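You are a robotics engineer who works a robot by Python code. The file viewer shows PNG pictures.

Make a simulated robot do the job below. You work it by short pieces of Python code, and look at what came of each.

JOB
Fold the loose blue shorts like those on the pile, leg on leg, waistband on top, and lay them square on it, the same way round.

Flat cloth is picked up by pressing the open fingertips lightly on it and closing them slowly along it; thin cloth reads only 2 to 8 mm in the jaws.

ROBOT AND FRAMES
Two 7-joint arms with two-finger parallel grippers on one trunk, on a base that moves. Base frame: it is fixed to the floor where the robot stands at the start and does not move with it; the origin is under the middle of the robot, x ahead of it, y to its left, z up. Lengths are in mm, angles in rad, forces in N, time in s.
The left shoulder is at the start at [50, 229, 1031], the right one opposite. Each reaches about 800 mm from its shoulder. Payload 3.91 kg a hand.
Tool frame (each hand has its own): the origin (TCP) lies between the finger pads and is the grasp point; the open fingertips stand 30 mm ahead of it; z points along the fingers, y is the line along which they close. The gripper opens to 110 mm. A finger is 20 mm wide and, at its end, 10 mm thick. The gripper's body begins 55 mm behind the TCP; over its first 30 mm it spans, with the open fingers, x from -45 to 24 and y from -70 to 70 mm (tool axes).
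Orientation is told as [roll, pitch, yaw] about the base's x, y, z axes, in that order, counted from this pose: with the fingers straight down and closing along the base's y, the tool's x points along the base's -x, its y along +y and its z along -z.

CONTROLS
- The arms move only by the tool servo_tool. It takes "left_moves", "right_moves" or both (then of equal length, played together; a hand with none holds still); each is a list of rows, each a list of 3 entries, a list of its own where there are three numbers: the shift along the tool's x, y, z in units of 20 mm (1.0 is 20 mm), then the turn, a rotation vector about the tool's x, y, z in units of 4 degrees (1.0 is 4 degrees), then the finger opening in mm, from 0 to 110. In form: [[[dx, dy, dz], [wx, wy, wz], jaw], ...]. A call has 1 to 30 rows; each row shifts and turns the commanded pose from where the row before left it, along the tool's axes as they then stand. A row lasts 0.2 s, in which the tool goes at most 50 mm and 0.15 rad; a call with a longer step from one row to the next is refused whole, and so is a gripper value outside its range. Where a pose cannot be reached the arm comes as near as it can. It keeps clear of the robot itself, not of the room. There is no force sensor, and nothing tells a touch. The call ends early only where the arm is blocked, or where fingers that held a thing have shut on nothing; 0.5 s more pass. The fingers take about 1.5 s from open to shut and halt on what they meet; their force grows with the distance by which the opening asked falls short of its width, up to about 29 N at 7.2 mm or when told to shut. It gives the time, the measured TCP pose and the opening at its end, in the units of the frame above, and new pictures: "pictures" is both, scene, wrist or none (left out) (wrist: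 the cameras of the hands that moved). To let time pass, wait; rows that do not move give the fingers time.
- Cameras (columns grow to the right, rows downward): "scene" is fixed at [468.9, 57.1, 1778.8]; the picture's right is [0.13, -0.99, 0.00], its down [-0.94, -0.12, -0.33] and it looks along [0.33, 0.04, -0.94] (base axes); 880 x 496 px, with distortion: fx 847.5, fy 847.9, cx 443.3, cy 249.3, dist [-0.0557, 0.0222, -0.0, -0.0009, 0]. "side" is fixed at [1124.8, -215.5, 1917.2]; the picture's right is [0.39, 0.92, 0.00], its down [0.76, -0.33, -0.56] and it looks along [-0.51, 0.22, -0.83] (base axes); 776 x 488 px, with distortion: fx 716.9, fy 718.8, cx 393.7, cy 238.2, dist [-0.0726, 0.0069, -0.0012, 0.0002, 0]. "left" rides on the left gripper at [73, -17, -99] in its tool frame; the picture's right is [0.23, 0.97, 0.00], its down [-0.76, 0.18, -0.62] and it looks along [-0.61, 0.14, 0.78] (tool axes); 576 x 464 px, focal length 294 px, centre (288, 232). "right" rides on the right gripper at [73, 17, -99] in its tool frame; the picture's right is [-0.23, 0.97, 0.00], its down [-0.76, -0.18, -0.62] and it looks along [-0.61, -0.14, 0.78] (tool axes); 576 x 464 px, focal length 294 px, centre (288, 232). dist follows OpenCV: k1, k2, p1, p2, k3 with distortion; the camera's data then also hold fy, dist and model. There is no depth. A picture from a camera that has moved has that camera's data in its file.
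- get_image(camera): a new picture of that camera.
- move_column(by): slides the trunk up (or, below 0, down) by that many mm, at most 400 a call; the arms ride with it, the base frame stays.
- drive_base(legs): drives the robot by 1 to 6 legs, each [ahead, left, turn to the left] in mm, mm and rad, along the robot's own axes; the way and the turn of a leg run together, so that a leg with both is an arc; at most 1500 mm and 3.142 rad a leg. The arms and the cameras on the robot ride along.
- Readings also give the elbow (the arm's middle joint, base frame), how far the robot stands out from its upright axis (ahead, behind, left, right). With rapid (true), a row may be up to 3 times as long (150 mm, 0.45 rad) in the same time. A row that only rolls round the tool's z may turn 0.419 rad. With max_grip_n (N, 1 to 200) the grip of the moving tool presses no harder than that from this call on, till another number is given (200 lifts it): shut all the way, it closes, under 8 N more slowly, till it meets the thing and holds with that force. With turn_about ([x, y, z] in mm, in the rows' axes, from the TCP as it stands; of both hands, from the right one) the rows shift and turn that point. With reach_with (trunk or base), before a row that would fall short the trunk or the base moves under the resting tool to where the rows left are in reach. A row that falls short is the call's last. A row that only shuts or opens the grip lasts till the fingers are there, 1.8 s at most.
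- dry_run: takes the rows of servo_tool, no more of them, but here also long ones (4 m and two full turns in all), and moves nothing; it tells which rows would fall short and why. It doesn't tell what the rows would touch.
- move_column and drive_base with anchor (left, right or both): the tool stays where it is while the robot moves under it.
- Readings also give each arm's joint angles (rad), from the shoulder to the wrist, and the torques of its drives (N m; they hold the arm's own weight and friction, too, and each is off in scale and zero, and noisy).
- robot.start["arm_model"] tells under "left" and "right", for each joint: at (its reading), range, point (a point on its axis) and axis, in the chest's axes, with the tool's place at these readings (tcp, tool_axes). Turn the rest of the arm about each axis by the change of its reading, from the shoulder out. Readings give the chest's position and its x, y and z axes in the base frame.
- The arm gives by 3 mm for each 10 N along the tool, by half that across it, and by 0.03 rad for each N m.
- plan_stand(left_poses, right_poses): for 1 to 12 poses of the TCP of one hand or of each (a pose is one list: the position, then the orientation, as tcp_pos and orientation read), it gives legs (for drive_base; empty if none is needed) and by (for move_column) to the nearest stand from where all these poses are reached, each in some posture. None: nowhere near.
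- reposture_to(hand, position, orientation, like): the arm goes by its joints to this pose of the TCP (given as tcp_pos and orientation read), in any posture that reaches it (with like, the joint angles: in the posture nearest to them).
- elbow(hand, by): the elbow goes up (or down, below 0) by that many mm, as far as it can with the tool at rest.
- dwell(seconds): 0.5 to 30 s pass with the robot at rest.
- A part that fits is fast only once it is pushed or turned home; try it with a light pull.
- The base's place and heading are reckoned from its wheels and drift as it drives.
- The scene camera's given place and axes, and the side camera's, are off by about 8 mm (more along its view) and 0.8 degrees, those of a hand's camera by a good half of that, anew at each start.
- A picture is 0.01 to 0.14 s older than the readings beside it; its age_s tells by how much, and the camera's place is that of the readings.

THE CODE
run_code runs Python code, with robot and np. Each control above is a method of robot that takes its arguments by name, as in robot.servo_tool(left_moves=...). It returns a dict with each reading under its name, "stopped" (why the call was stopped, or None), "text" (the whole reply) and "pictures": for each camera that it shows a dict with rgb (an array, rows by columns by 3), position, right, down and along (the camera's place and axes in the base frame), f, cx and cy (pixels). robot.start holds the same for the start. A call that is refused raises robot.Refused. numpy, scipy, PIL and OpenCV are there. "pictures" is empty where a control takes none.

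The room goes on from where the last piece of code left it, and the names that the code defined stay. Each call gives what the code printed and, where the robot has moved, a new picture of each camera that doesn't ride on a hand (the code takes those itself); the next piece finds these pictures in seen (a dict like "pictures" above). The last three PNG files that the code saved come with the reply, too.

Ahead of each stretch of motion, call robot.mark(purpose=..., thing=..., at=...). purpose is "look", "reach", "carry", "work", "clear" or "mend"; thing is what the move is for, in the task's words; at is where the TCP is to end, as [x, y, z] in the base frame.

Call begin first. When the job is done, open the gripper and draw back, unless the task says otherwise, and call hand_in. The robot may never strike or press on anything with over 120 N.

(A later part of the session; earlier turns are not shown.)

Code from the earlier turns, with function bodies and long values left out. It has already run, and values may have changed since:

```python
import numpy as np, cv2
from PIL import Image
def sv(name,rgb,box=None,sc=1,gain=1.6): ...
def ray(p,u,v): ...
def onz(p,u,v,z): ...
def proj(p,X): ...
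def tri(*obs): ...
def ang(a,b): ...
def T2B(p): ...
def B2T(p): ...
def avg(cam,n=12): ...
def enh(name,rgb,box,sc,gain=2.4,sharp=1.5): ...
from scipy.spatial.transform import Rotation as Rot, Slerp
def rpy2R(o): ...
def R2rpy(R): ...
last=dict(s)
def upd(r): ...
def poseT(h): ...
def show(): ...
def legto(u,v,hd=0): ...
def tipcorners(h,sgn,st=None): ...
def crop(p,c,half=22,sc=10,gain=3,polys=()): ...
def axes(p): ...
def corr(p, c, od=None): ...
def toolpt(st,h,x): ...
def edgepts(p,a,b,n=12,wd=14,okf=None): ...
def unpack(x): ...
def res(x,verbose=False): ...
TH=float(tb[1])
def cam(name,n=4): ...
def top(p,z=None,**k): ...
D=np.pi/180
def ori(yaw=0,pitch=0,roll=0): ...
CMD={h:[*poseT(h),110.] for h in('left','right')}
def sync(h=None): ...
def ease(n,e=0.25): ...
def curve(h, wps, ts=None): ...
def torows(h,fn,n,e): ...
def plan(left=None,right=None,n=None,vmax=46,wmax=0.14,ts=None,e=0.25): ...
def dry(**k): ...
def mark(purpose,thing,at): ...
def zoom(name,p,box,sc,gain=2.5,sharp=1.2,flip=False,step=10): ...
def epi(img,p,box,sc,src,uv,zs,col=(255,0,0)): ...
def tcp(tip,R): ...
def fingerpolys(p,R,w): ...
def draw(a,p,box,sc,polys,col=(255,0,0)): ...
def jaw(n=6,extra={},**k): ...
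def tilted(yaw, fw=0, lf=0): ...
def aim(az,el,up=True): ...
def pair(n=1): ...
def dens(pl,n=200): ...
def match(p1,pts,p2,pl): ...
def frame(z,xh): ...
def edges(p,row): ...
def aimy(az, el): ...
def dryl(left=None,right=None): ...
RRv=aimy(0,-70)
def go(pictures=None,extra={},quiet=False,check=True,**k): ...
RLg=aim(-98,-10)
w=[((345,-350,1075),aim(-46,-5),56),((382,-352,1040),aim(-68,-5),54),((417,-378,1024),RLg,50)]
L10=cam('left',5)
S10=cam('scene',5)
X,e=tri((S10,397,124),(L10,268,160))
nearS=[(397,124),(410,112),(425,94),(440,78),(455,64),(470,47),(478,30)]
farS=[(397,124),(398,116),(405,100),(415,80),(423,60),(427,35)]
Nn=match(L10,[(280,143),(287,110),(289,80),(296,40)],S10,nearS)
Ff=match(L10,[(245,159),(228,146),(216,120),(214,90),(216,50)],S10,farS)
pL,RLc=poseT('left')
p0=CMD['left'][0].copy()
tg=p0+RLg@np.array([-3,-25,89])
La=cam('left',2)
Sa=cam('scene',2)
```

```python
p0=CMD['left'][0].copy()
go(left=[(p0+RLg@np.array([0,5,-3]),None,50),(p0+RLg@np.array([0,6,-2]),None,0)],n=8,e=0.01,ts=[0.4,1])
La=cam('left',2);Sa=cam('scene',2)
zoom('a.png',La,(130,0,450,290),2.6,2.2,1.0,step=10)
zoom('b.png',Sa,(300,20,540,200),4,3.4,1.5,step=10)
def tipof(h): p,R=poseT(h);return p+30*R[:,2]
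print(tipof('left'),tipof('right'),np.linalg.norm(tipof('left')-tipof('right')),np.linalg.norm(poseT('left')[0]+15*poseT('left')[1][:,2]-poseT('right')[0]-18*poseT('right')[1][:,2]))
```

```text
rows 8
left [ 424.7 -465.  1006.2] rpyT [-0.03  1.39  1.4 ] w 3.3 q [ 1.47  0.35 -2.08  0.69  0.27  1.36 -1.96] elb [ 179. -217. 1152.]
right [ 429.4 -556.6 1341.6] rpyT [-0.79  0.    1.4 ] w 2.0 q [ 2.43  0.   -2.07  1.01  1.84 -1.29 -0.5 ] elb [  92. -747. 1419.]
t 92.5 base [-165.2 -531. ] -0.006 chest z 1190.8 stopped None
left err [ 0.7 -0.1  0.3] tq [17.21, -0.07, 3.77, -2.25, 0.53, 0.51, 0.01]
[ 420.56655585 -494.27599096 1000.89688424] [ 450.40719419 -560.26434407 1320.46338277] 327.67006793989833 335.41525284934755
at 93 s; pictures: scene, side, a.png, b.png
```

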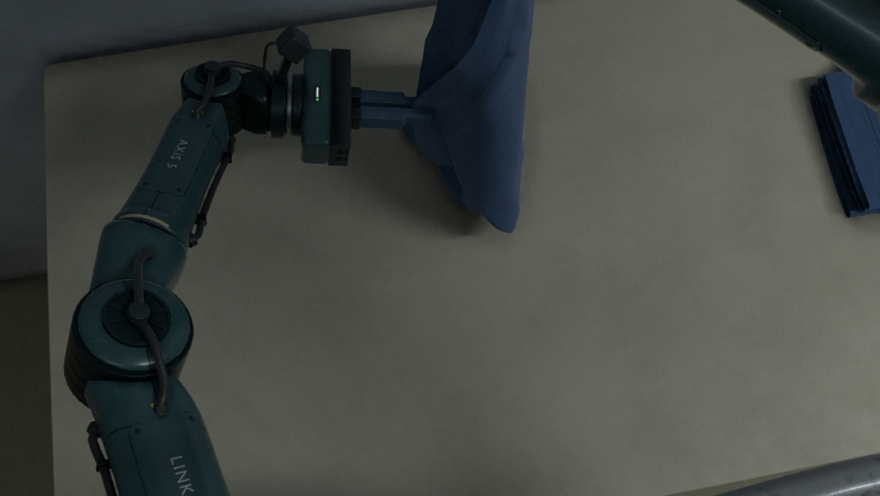

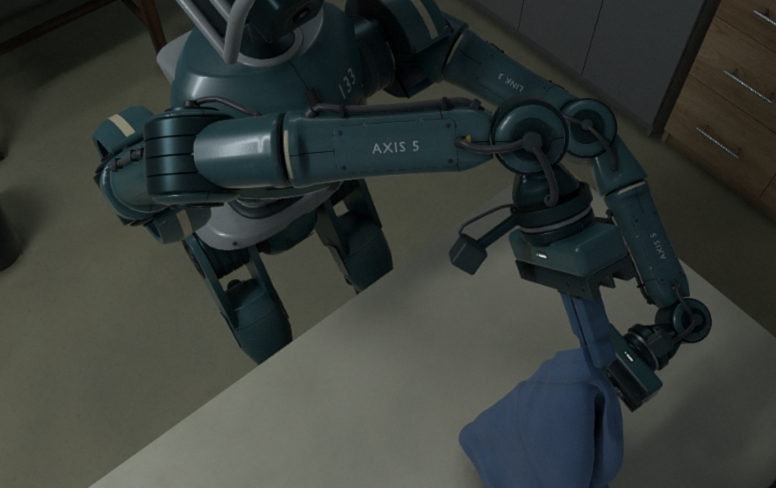

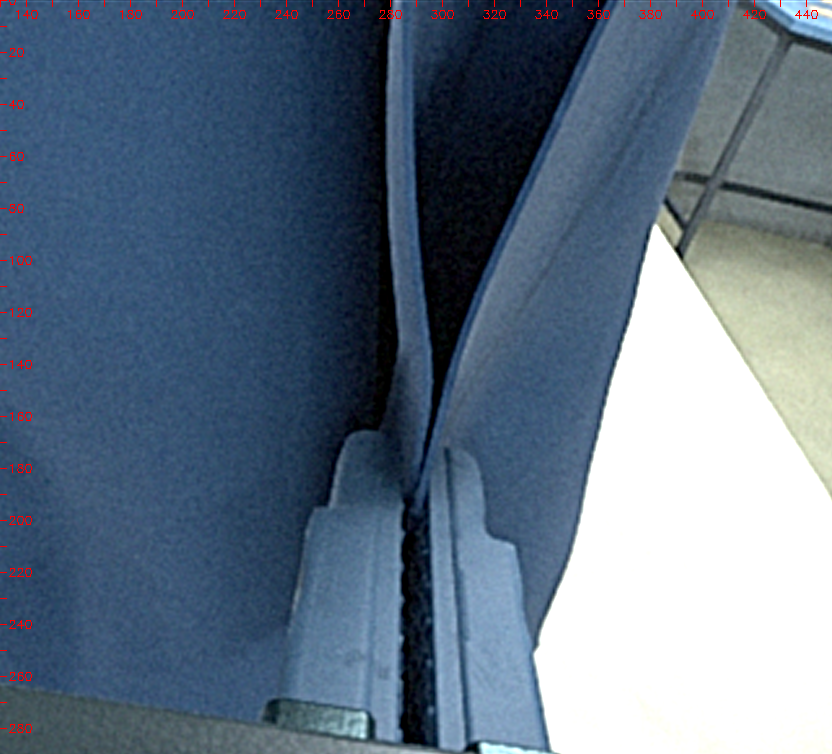

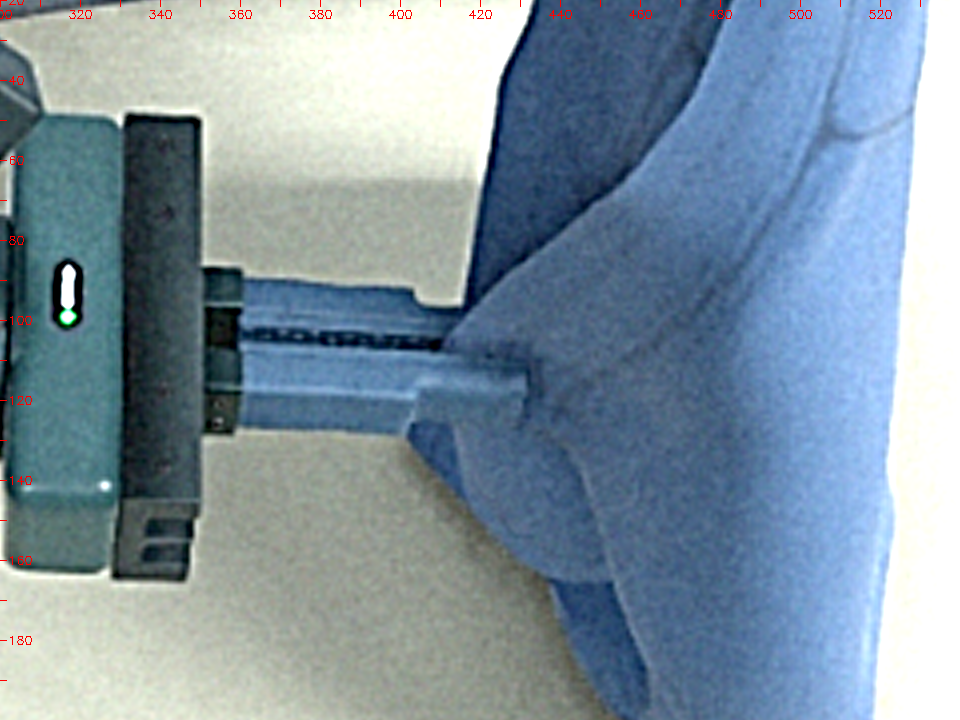

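```python
def sl(Ra,Rb,t): return Slerp([0,1],Rot.from_matrix([Ra,Rb]))(t).as_matrix()
def pin(P_,R,d=18): return np.array(P_,float)-d*R[:,2]   # TCP for a pinch point d mm ahead of it
def pinof(h,d=18): return CMD[h][0]+d*CMD[h][1][:,2]
RLs=tilted(0,28,-22);RRs=tilted(-10,-12,5)
PL1=np.array([452,-655,1315.]);PR1=np.array([107,-655,1315.])
def spread(PL1,PR1,RLs,RRs):
    pl,pr=pinof('left'),pinof('right');Rl,Rr_=CMD['left'][1],CMD['right'][1]
    d0=pl-pr;d1=PL1-PR1;L0_,L1_=np.linalg.norm(d0),np.linalg.norm(d1)
    wl=[];wr=[]
    for t in(0.25,0.5,0.75,1):
        d=(1-t)*d0/L0_+t*d1/L1_+np.array([0,1.3,0])*t*(1-t);d/=np.linalg.norm(d)
        r_=pr+(PR1-pr)*t+np.array([0,-200,0])*t*(1-t)
        l_=r_+d*(L0_+(L1_-L0_)*t-40*t*(1-t))
        a,b=sl(Rl,RLs,t),sl(Rr_,RRs,t);wl.append((pin(l_,a),a));wr.append((pin(r_,b),b));print(l_.round(),r_.round())
    return wl,wr
wl,wr=spread(PL1,PR1,RLs,RRs)
def st(v,z,a,b,ul=452,ur=107): return (pin((ul,v,z),a),a),(pin((ur,v,z),b),b)
s1=st(-650,1265,RLs,RRs);s2=st(-400,1030,tilted(0,15,-22),tilted(-10,-10,0))
dryl(left=wl+[s1[0],s2[0]],right=wr+[s1[1],s2[1]])
```

```text
[ 436. -462. 1046.] [ 358. -620. 1325.]
[ 467. -477. 1123.] [ 274. -657. 1322.]
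[ 487. -547. 1220.] [ 191. -668. 1318.]
[ 452. -655. 1315.] [ 107. -655. 1315.]
left hand would fall short: row 3, 4 (row 3: the arm is stretched; short by 16.0 mm and 0.07 rad; another posture of the arm reaches the last pose; with reach_with the robot looks for a place from which the rows are in reach)
at 93 s; pictures: scene, side
```

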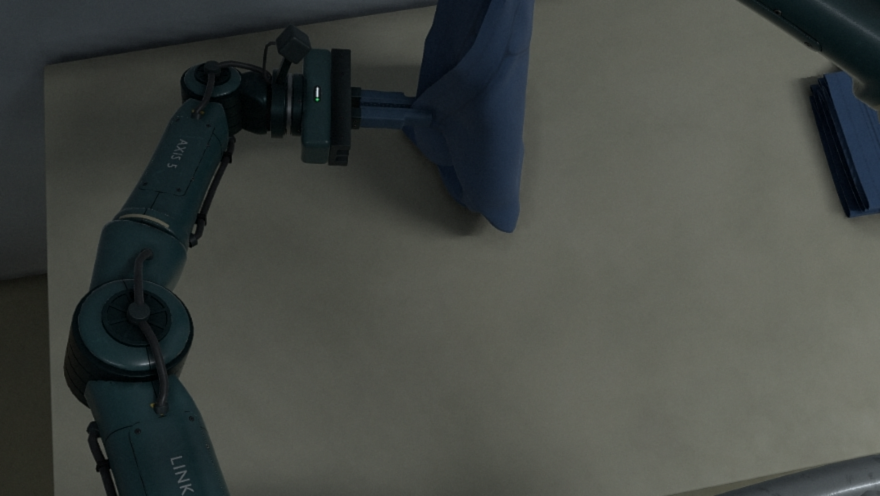

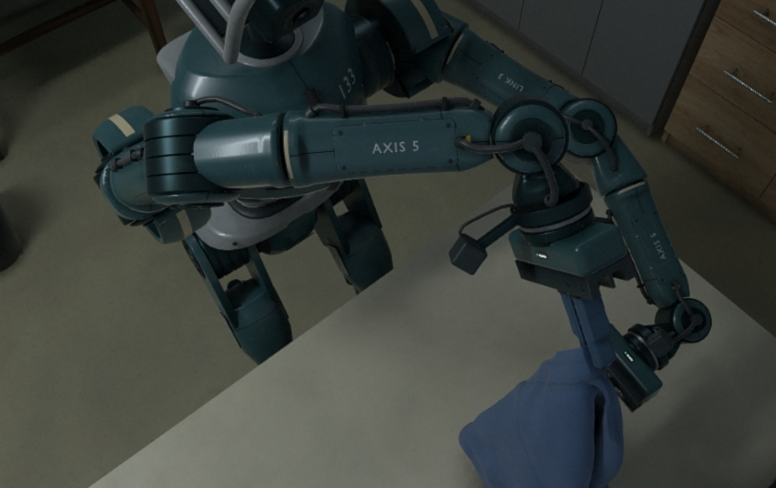

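```python
def shoulder(h,base=None):
    if base is None:
        x,y,a=last['robot x, y, heading'];b=B2T([x,y,0]);base=(b[0],b[1],(a-TH)/D,last['chest position'][2])
    u0,v0,hd,z=base;c,s_=np.cos(hd*D),np.sin(hd*D);l=229 if h=='left' else -229
    return np.array([u0+50*c-l*s_,v0+50*s_+l*c,z])
def wd(h,w,base=None): return [round(float(np.linalg.norm(np.array(x[0])-190*x[1][:,2]-shoulder(h,base)))) for x in w]
RLs=tilted(0,36,-32)
def spread(PL1,PR1,RLs,RRs):
    pl,pr=pinof('left'),pinof('right');Rl,Rr_=CMD['left'][1],CMD['right'][1]
    d0=pl-pr;d1=PL1-PR1;L0_,L1_=np.linalg.norm(d0),np.linalg.norm(d1)
    wl=[];wr=[]
    for t in(0.25,0.5,0.75,1):
        d=(1-t)*d0/L0_+t*d1/L1_+np.array([0,1.3,0])*t*(1-t);d/=np.linalg.norm(d)
        r_=pr+(PR1-pr)*t+np.array([-170,-170,40])*t*(1-t)
        l_=r_+d*(L0_+(L1_-L0_)*t-40*t*(1-t))
        a,b=sl(Rl,RLs,t),sl(Rr_,RRs,t);wl.append((pin(l_,a),a));wr.append((pin(r_,b),b))
    return wl,wr
PL1=np.array([452,-660,1305.]);PR1=np.array([107,-660,1305.])
wl,wr=spread(PL1,PR1,RLs,RRs)
s1=st(-655,1265,RLs,RRs);s2=st(-400,1030,tilted(0,15,-22),tilted(-10,-10,0))
print(wd('left',wl+[s1[0],s2[0]]),wd('right',wr+[s1[1],s2[1]]))
dryl(left=wl+[s1[0],s2[0]],right=wr+[s1[1],s2[1]])
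dry(left=wl,right=wr,vmax=30,wmax=0.11,ts=[1,2,3,4])
```

```text
[543, 532, 552, 576, 557, 514] [503, 475, 451, 422, 394, 446]
every row is in reach
rows 25
every row is in reach
at 93 s; pictures: scene, side
```

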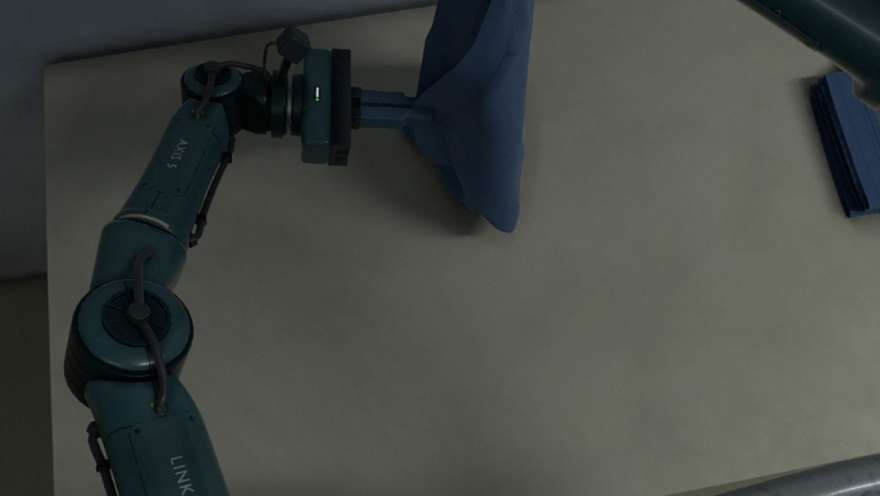

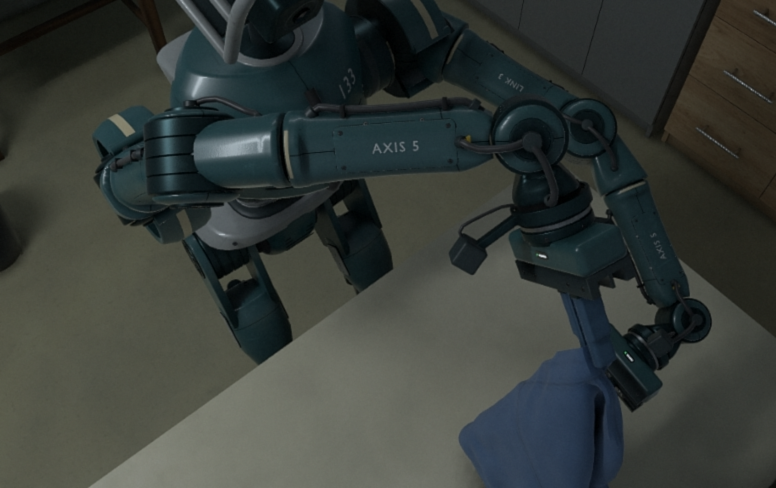

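```python
PL1=np.array([450,-660,1305.]);PR1=np.array([109,-660,1305.])
wl,wr=spread(PL1,PR1,RLs,RRs)
fl,fr=curve('left',wl,[1,2,3,4]),curve('right',wr,[1,2,3,4]);tt=np.linspace(0,1,21)
a,b=fl(tt),fr(tt);print(np.linalg.norm((a[0]+18*a[1][:,:,2])-(b[0]+18*b[1][:,:,2]),axis=1).round())
mark('work','spread the shorts by the waistband',wl[-1][0])
go(left=wl,right=wr,vmax=30,wmax=0.11,ts=[1,2,3,4])
upd(robot.dwell(seconds=1.5))
La=cam('left',1);Ra=cam('right',1);Da=cam('side',1);Sa=cam('scene',1)
Image.fromarray(np.vstack([zoom(None,q,(0,0,576,300),1.8,1.8,0.5,step=20) for q in(La,Ra)])).save('a.png')
zoom('b.png',Sa,(440,0,880,496),2,3.2,1.0,step=20)
zoom('c.png',Da,(200,150,640,488),2.4,2.8,1.0,step=20);
```

```text
[335. 333. 332. 331. 330. 329. 328. 327. 327. 327. 328. 329. 330. 331.
 332. 332. 332. 333. 335. 338. 341.]
rows 25
left [ 435.8 -653.2 1317.5] rpyT [-0.63 -0.6   0.19] w 3.3 q [ 2.34 -0.13 -2.18  0.84 -0.61  0.84 -2.37] elb [ 110. -360. 1397.]
right [ 115.6 -662.2 1324. ] rpyT [ 0.05  0.21 -0.18] w 2.0 q [ 2.63  0.63 -1.83  1.73  2.7  -1.83  1.35] elb [  13. -929. 1418.]
t 98.1 base [-165.2 -531. ] -0.006 chest z 1191.6 stopped None
left err [-4.2 -2.1  0.5] tq [14.31, 5.09, 1.02, -7.84, -0.7, -2.22, -0.02]
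right err [ 2.9 -0.6  1.5] tq [7.99, -2.82, 5.56, -1.83, 2.12, -0.57, -0.13]
at 100 s; pictures: scene, side, a.png, b.png, c.png
```

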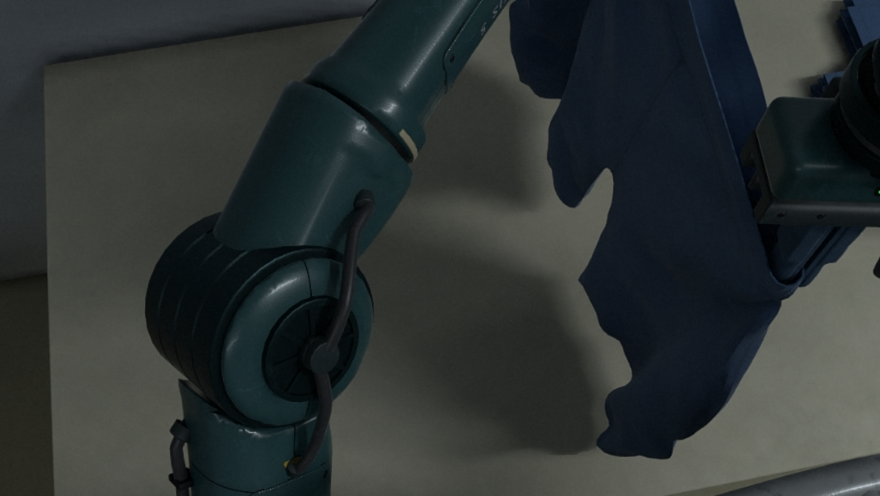

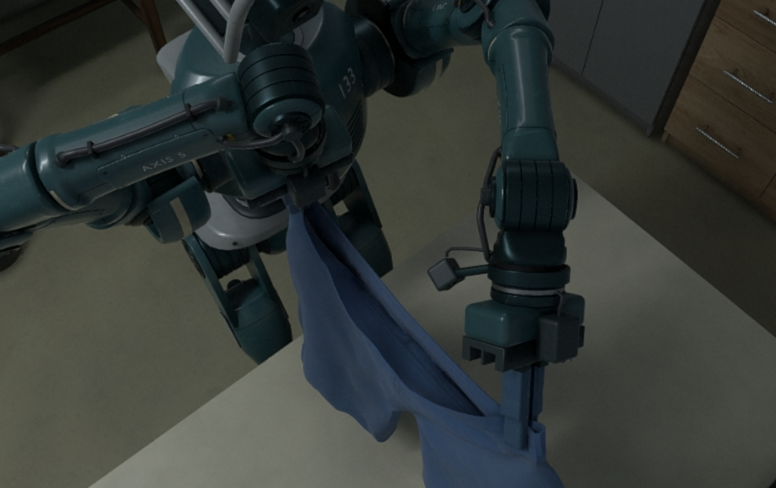

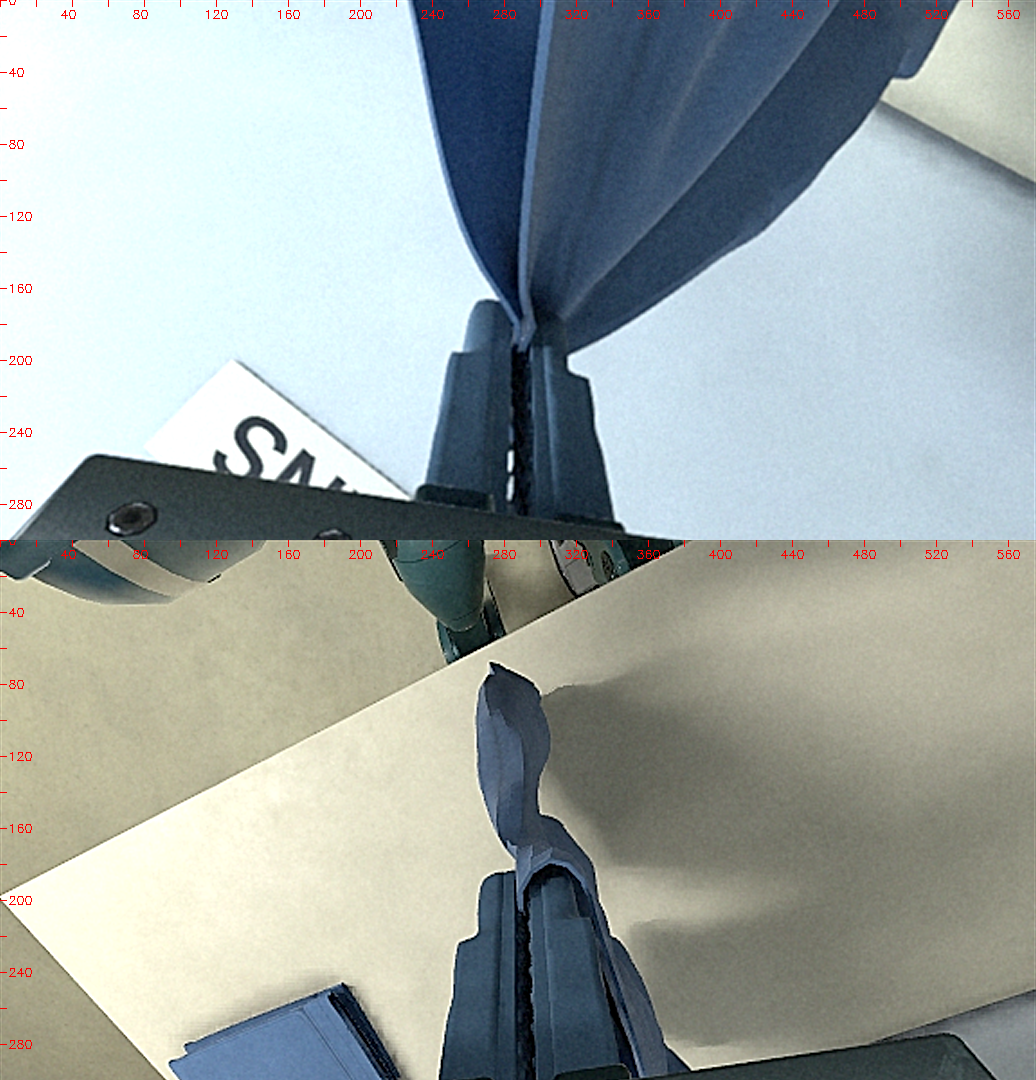

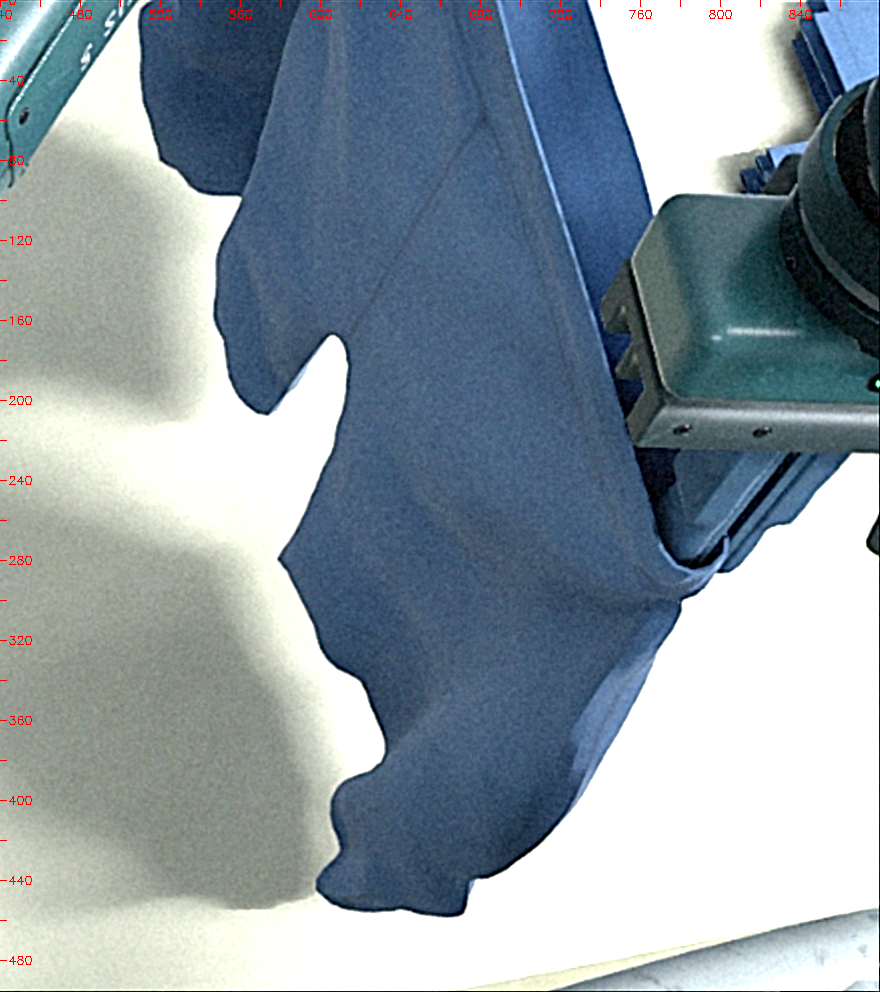

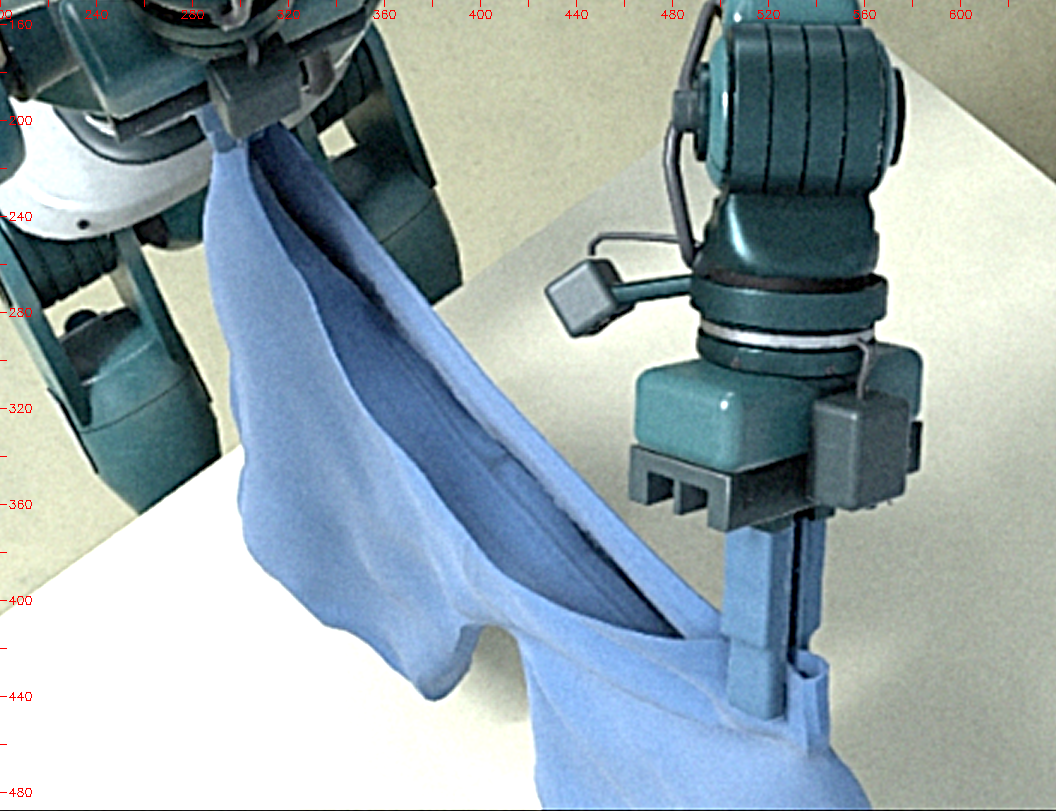

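```python
RRs2=tilted(-48,-12,0)
a=st(-660,1335,RLs,RRs2,450,113)
print(wd('left',[a[0]]),wd('right',[a[1]]))
mark('work','even out the waistband between the hands',a[0][0])
go(left=[a[0]],right=[a[1]],wmax=0.11)
RLm=tilted(0,22,-28);RRm=tilted(-48,-8,-3);RLe=tilted(0,22,-35);RRe=tilted(-48,-5,-15)
s1=st(-600,1275,RLs,RRs2,450,113);s2=st(-385,1075,RLm,RRm,450,113)
s2b=st(-680,1075,RLm,RRm,450,113);s3=st(-385,800,RLe,RRe,450,113)
print(wd('left',[x[0] for x in(s1,s2,s2b,s3)]),wd('right',[x[1] for x in(s1,s2,s2b,s3)]))
dryl(left=[x[0] for x in(s1,s2,s2b,s3)],right=[x[1] for x in(s1,s2,s2b,s3)])
Da=cam('side',1);zoom('c.png',Da,(200,150,640,488),2.4,2.8,1.0,step=20);
```

```text
[587] [453]
rows 8
left [ 438.5 -652.  1346.6] rpyT [-0.64 -0.6   0.2 ] w 3.3 q [ 2.34 -0.16 -2.15  0.7  -0.6   0.94 -2.4 ] elb [ 110. -372. 1393.]
right [ 117.7 -660.7 1354. ] rpyT [-0.16  0.14 -0.85] w 2.0 q [ 2.69  0.52 -1.87  1.59  2.72 -1.96  1.96] elb [   8. -901. 1439.]
t 102.5 base [-165.2 -531. ] -0.006 chest z 1191.6 stopped None
left err [-1.4 -1.  -0.4] tq [14.92, 3.67, 2.47, -6.37, -0.06, -1.12, -0.02]
right err [ 1.  -0.7  1.4] tq [7.22, -1.65, 3.77, -3.11, 0.33, -0.08, -0.07]
[537, 492, 567, 545] [427, 473, 288, 531]
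every row is in reach
at 103 s; pictures: scene, side, c.png
```

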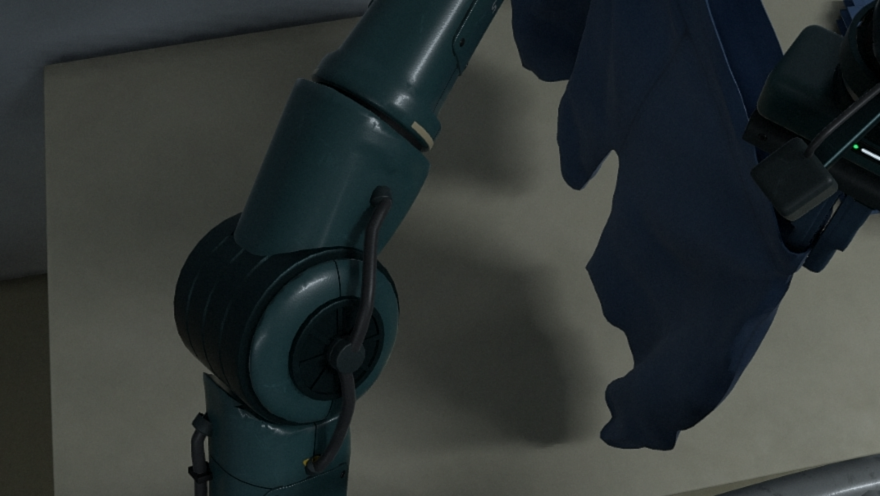

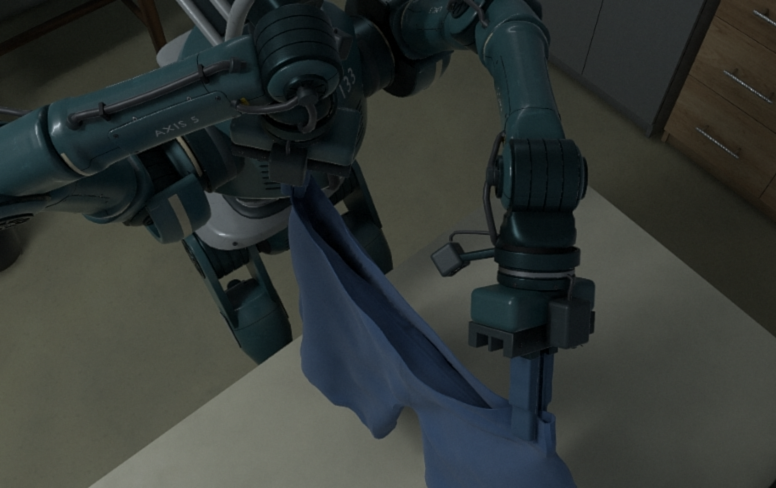

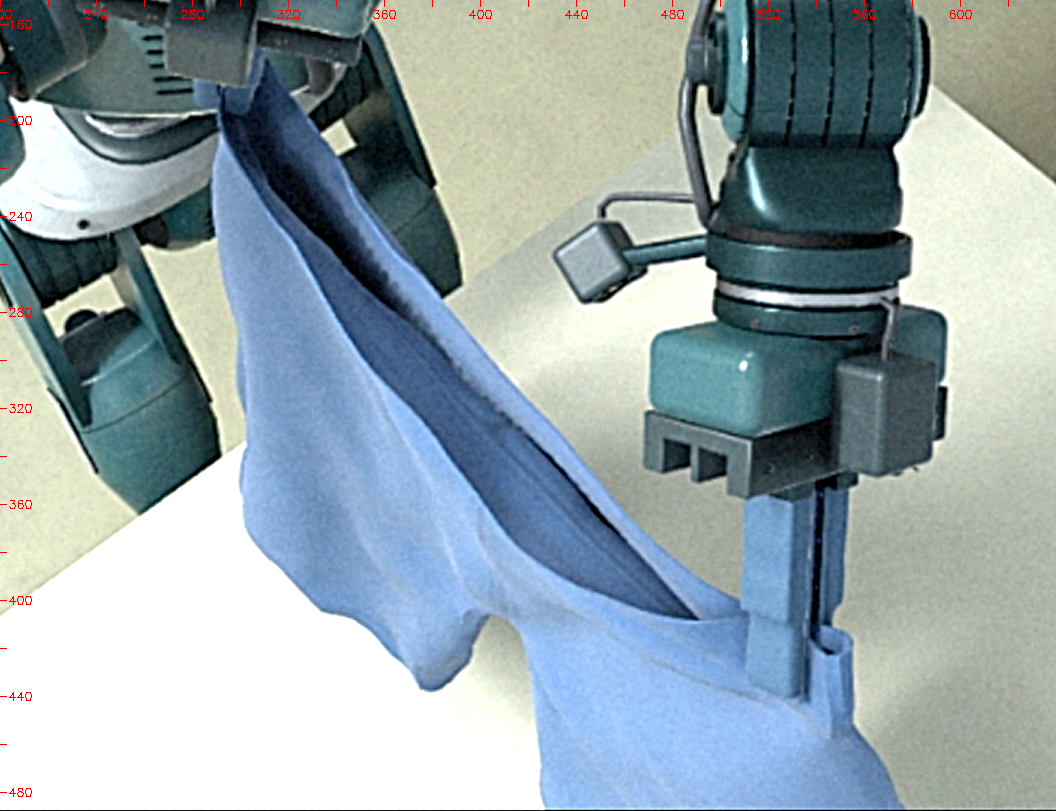

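```python
def base():
    x,y,a=last['robot x, y, heading'];b=B2T([x,y,0]);return np.array([b[0],b[1],(a-TH)/D])
def drive(u,v,hd=0,anchor=None):
    pre={h:(poseT(h),CMD[h][0].copy(),CMD[h][1].copy()) for h in CMD}
    kw=dict(legs=[legto(u,v,hd*D)])
    if anchor:kw['anchor']=anchor
    r=upd(robot.drive_base(**kw));sync();show()
    if r['stopped']:print(r['text'])
    return r
mark('carry','loose blue shorts',CMD['left'][0]+[0,-190,0])
drive(-167,-720,0)
upd(robot.dwell(seconds=1.5))
print(pinof('left'),pinof('right'))
for i in range(3):
    Sa=cam('scene',1);Ra=cam('right',1)
Image.fromarray(zoom(None,Ra,(0,0,576,300),1.8,1.8,0.5,step=20)).save('a.png')
```

```text
left [ 436.3 -842.2 1347.1] rpyT [-0.64 -0.6   0.2 ] w 3.3 q [ 2.34 -0.16 -2.15  0.69 -0.6   0.94 -2.41] elb [ 106. -564. 1393.]
right [ 115.2 -852.1 1353.7] rpyT [-0.16  0.14 -0.85] w 2.0 q [ 2.69  0.52 -1.87  1.59  2.73 -1.96  1.96] elb [    6. -1095.  1439.]
t 105.3 base [-167.4 -724.3] -0.002 chest z 1191.7 stopped None
[ 446.46435267 -850.97416784 1335.14930591] [ 111.47667846 -852.12574764 1336.09533172]
at 108 s; pictures: scene, side, a.png
```

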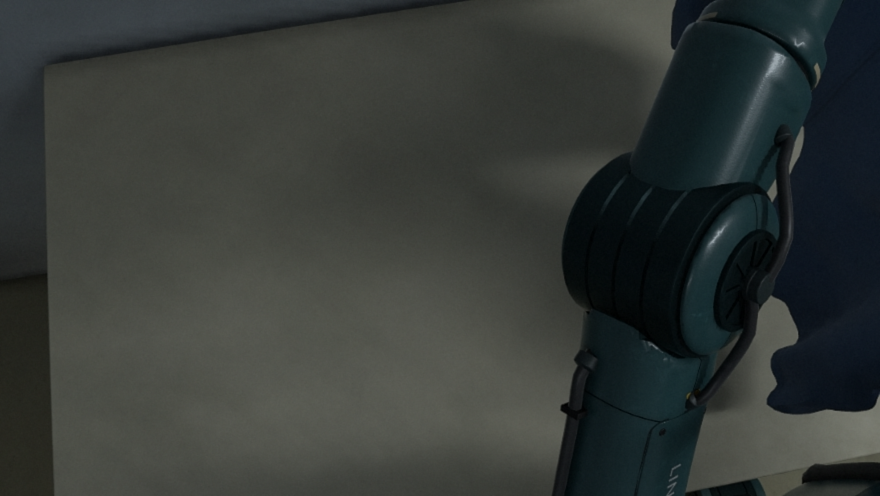

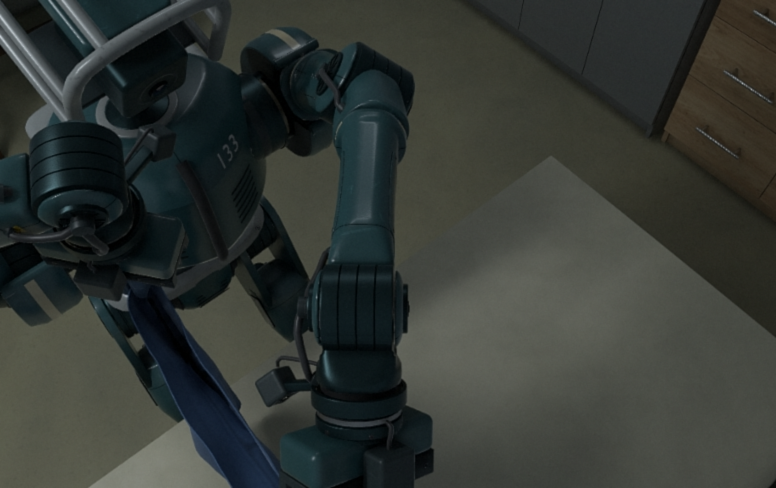

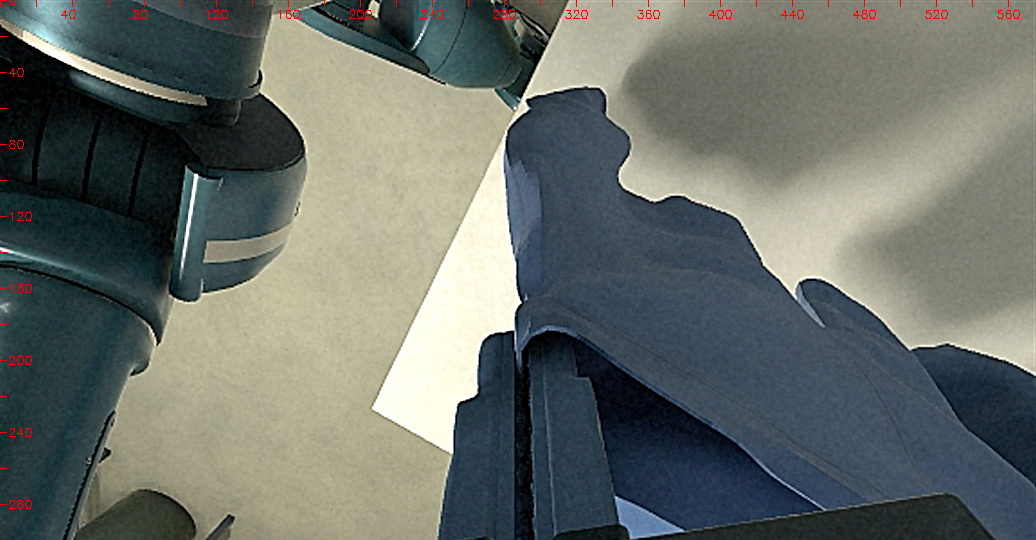

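```python
UL,UR=439,103
s1=st(-825,1290,RLs,RRs2,UL,UR);s2=st(-572,1068,RLm,RRm,UL,UR)
mark('work','lay the shorts flat on the table',s2[0][0])
go(left=[s1[0],s2[0]],right=[s1[1],s2[1]],vmax=32,e=0.2)
Sa=cam('scene',2);Da=cam('side',2)
zoom('a.png',Sa,(440,0,880,496),2,3.2,1.0,step=20);
```

```text
rows 16
left [ 432.3 -564.1 1082.5] rpyT [-0.51 -0.37  0.1 ] w 3.3 q [ 1.98  0.68 -2.08  1.43 -1.    0.8  -2.61] elb [ 114. -316. 1283.]
right [ 105.6 -571.8 1086.7] rpyT [-0.14  0.06 -0.84] w 2.0 q [ 2.17 -0.28 -1.81  1.49  2.35 -1.32  2.39] elb [ 124. -852. 1353.]
t 112.1 base [-167.5 -724.7] -0.002 chest z 1191.5 stopped None
left err [-0.2 -0.4 -0.1] tq [16.35, -0.79, 5.33, -2.48, 0.15, -0.73, -0.03]
right err [ 0.1 -0.7  0.9] tq [9.09, 5.32, 5.33, -1.94, 0.24, 0.06, -0.03]
at 113 s; pictures: scene, side, a.png
```

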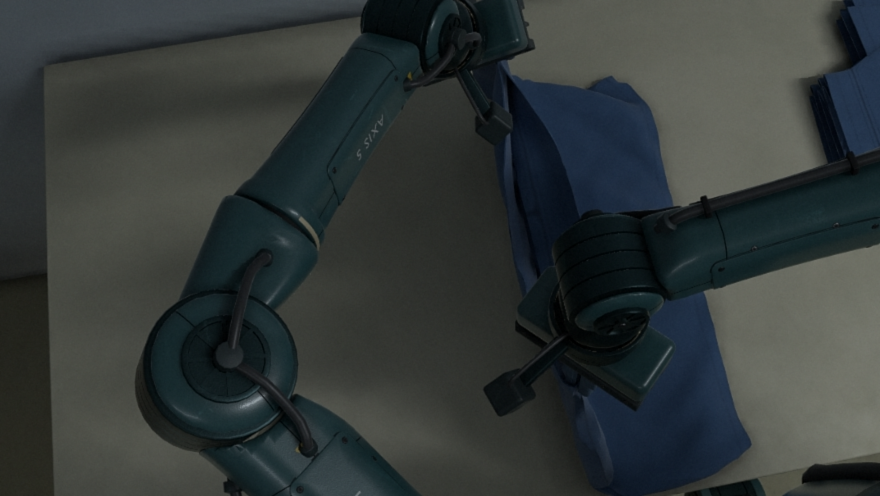

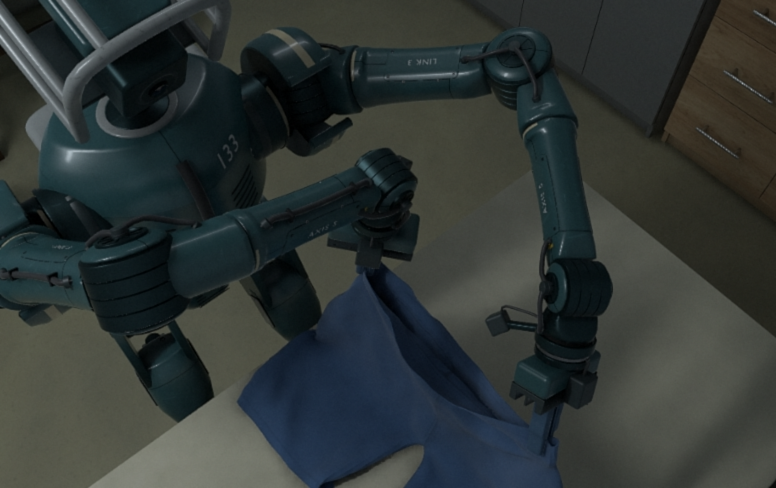

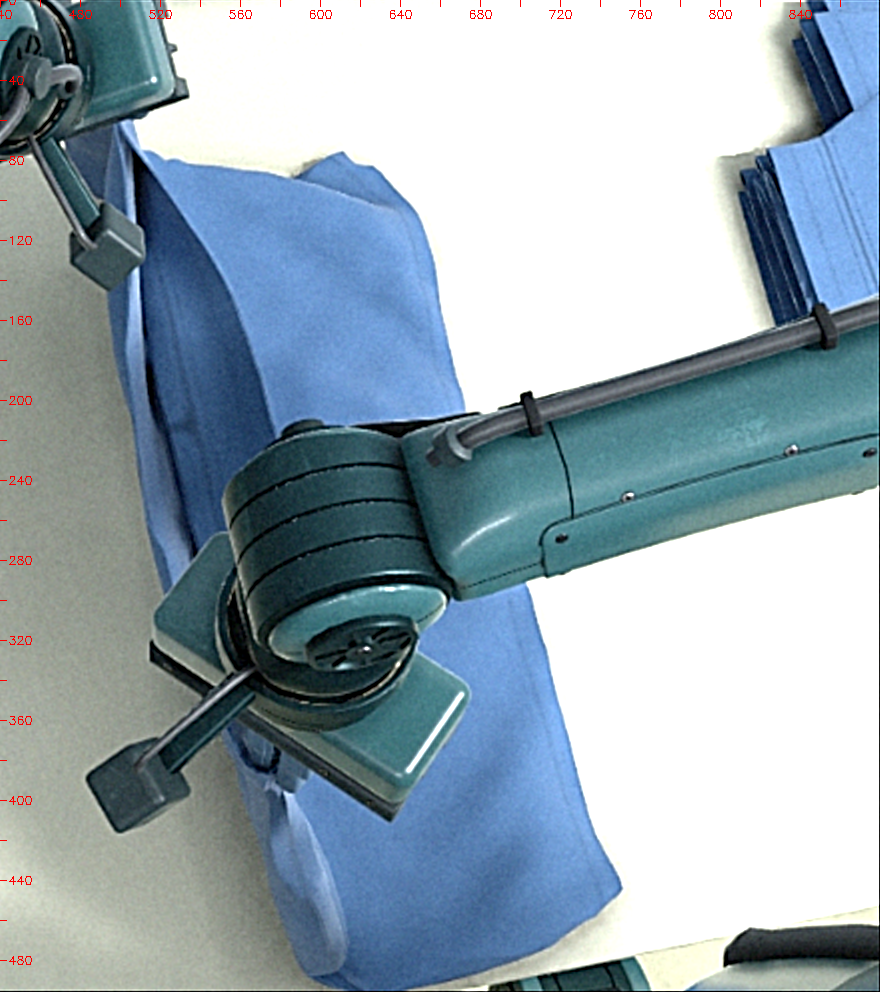

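```python
bb=(-165,-440,5,1191)
s3=st(-290,803,tilted(0,26,-35),RRe,UL,UR)
print(wd('left',[s2[0],s3[0]],bb),wd('right',[s2[1],s3[1]],bb))
mark('work','lay the shorts flat on the table',s3[0][0])
drive(-165,-440,5,'both')
print(pinof('left'),pinof('right'))
s25=st(-395,895,tilted(0,24,-32),tilted(-48,-6,-11),UL,UR)
dry(left=[s25[0],s3[0]],right=[s25[1],s3[1]],vmax=32,e=0.2)
```

```text
[569, 544] [263, 515]
left [ 430.8 -560.5 1082.8] rpyT [-0.51 -0.37  0.1 ] w 3.3 q [ 1.86 -0.2  -1.99  0.86 -1.01  0.8  -2.29] elb [ 154. -259. 1271.]
right [ 104.3 -567.8 1086.2] rpyT [-0.14  0.06 -0.84] w 2.0 q [ 2.36  0.76 -2.05  2.37  2.19 -1.33  2.29] elb [  92. -846. 1354.]
t 119.0 base [-171.3 -439.6] 0.097 chest z 1191.8 stopped None
[ 437.34084685 -568.75561954 1068.20620014] [ 101.78398623 -568.72082405 1068.40214632]
rows 15
every row is in reach
at 119 s; pictures: scene, side
```

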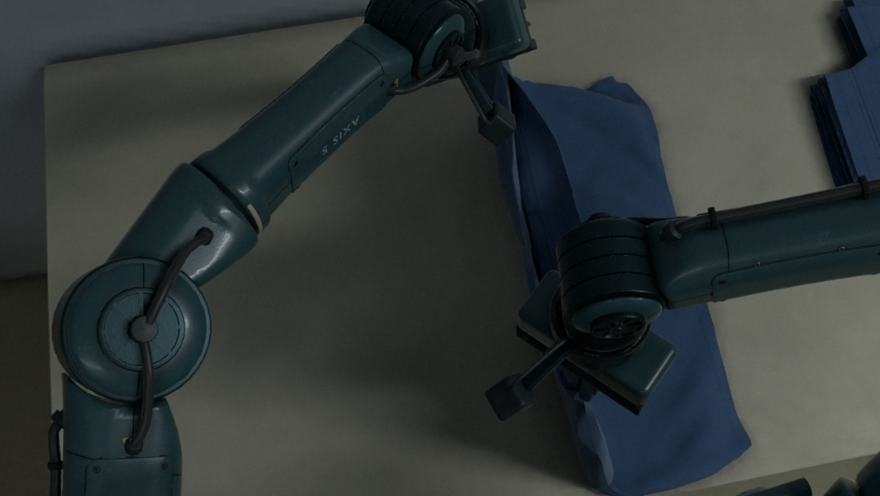

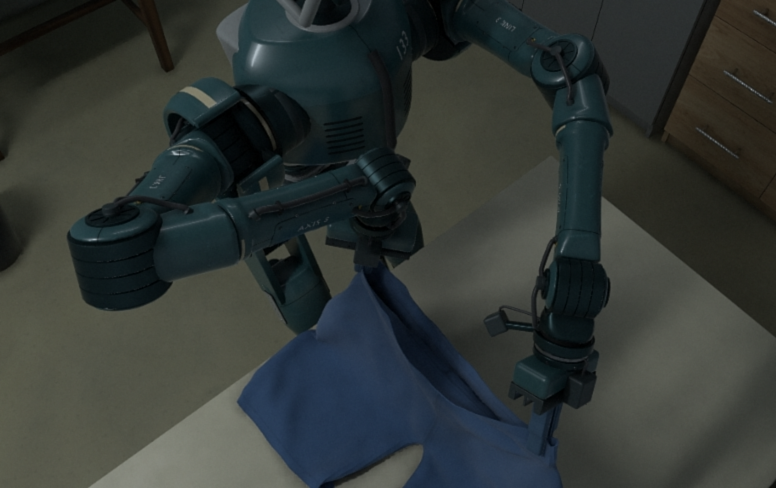

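```python
s25=st(-380,890,tilted(0,24,-32),tilted(-48,-6,-11),UL,UR)
s3=st(-265,803,tilted(0,26,-35),RRe,UL,UR)
go(left=[s25[0],s3[0]],right=[s25[1],s3[1]],vmax=32,e=0.2)
Sa=cam('scene',3);Da=cam('side',3)
def both(name,S,Dd,z=783,ur=(-60,640),vr=(-860,-160),res=1.0,g=(2.6,2.4)):
    Image.fromarray(np.hstack([top(S,z,ur=ur,vr=vr,res=res,gain=g[0],grid=50),top(Dd,z,ur=ur,vr=vr,res=res,gain=g[1],grid=50)])).save(name)
both('a.png',Sa,Da)
```

```text
Traceback (most recent call last):
  File "code57", line 4, in <module>
    go(left=[s25[0],s3[0]],right=[s25[1],s3[1]],vmax=32,e=0.2)
    ~~^^^^^^^^^^^^^^^^^^^^^^^^^^^^^^^^^^^^^^^^^^^^^^^^^^^^^^^^
  File "code45", line 7, in go
    t=robot.dry_run(**kw)['text'];assert t.startswith('every row is in reach'),t
                                         ~~~~~~~~~~~~^^^^^^^^^^^^^^^^^^^^^^^^^
AssertionError: left hand would fall short: row 16 (row 16: joint 7 at its end (1 is at the shoulder); short by 8.0 mm and 0.0 rad; another posture of the arm reaches the last pose; with reach_with the robot looks for a place from which the rows are in reach)
at 120 s; pictures: scene, side
```

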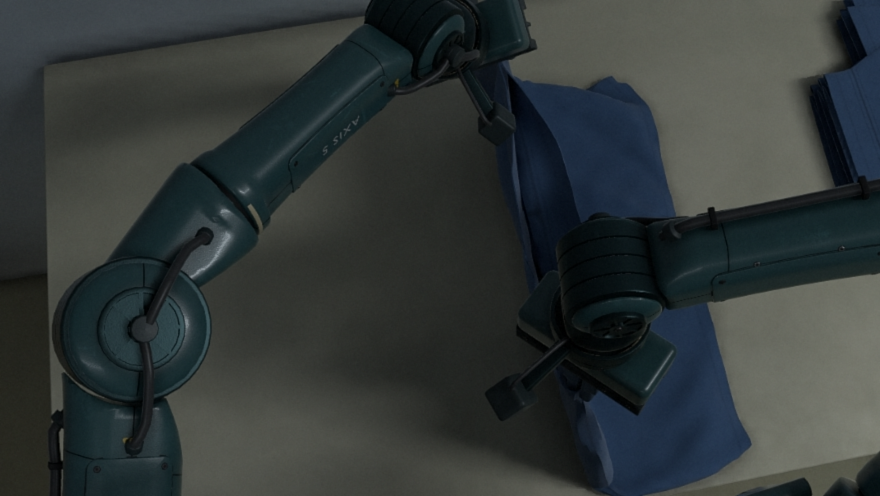

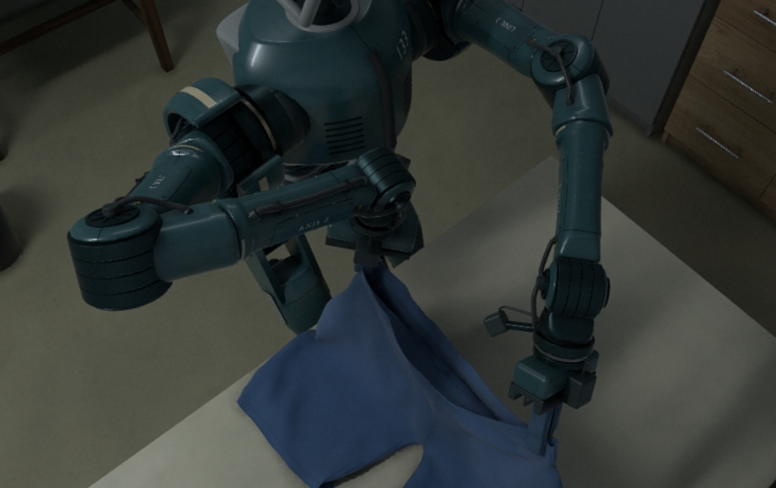

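```python
s25=st(-380,890,tilted(8,22,-30),tilted(-48,-6,-11),UL,UR)
s3=st(-268,803,tilted(14,22,-32),RRe,UL,UR)
go(left=[s25[0],s3[0]],right=[s25[1],s3[1]],vmax=32,e=0.2)
Sa=cam('scene',3);Da=cam('side',3)
def both(name,S,Dd,z=783,ur=(-60,640),vr=(-860,-160),res=1.0,g=(2.6,2.4)):
    Image.fromarray(np.hstack([top(S,z,ur=ur,vr=vr,res=res,gain=g[0],grid=50),top(Dd,z,ur=ur,vr=vr,res=res,gain=g[1],grid=50)])).save(name)
both('a.png',Sa,Da)
La=cam('left',2);Ra=cam('right',2)
Image.fromarray(np.vstack([zoom(None,q,(0,0,576,300),1.8,1.8,0.5,step=20) for q in(La,Ra)])).save('b.png')
```

```text
rows 16
left [ 432.7 -258.5  819.1] rpyT [-0.65 -0.22  0.32] w 3.3 q [ 1.29  0.46 -1.86  0.98 -0.93  0.55 -2.89] elb [ 119.  -60. 1107.]
right [ 104.7 -263.3  821.6] rpyT [-0.25 -0.13 -0.82] w 2.0 q [ 1.24 -0.41 -1.91  1.14  1.51 -1.52  2.53] elb [ 146. -497. 1098.]
t 123.7 base [-171.3 -439.6] 0.097 chest z 1193.0 stopped None
left err [0.1 0.2 2.1] tq [14.59, 0.93, 2.76, -1.58, -0.12, -0.05, 0.1]
right err [0.2 0.1 1.3] tq [8.49, -3.88, 4.78, 1.8, -0.13, 0.24, -0.02]
at 124 s; pictures: scene, side, a.png, b.png
```

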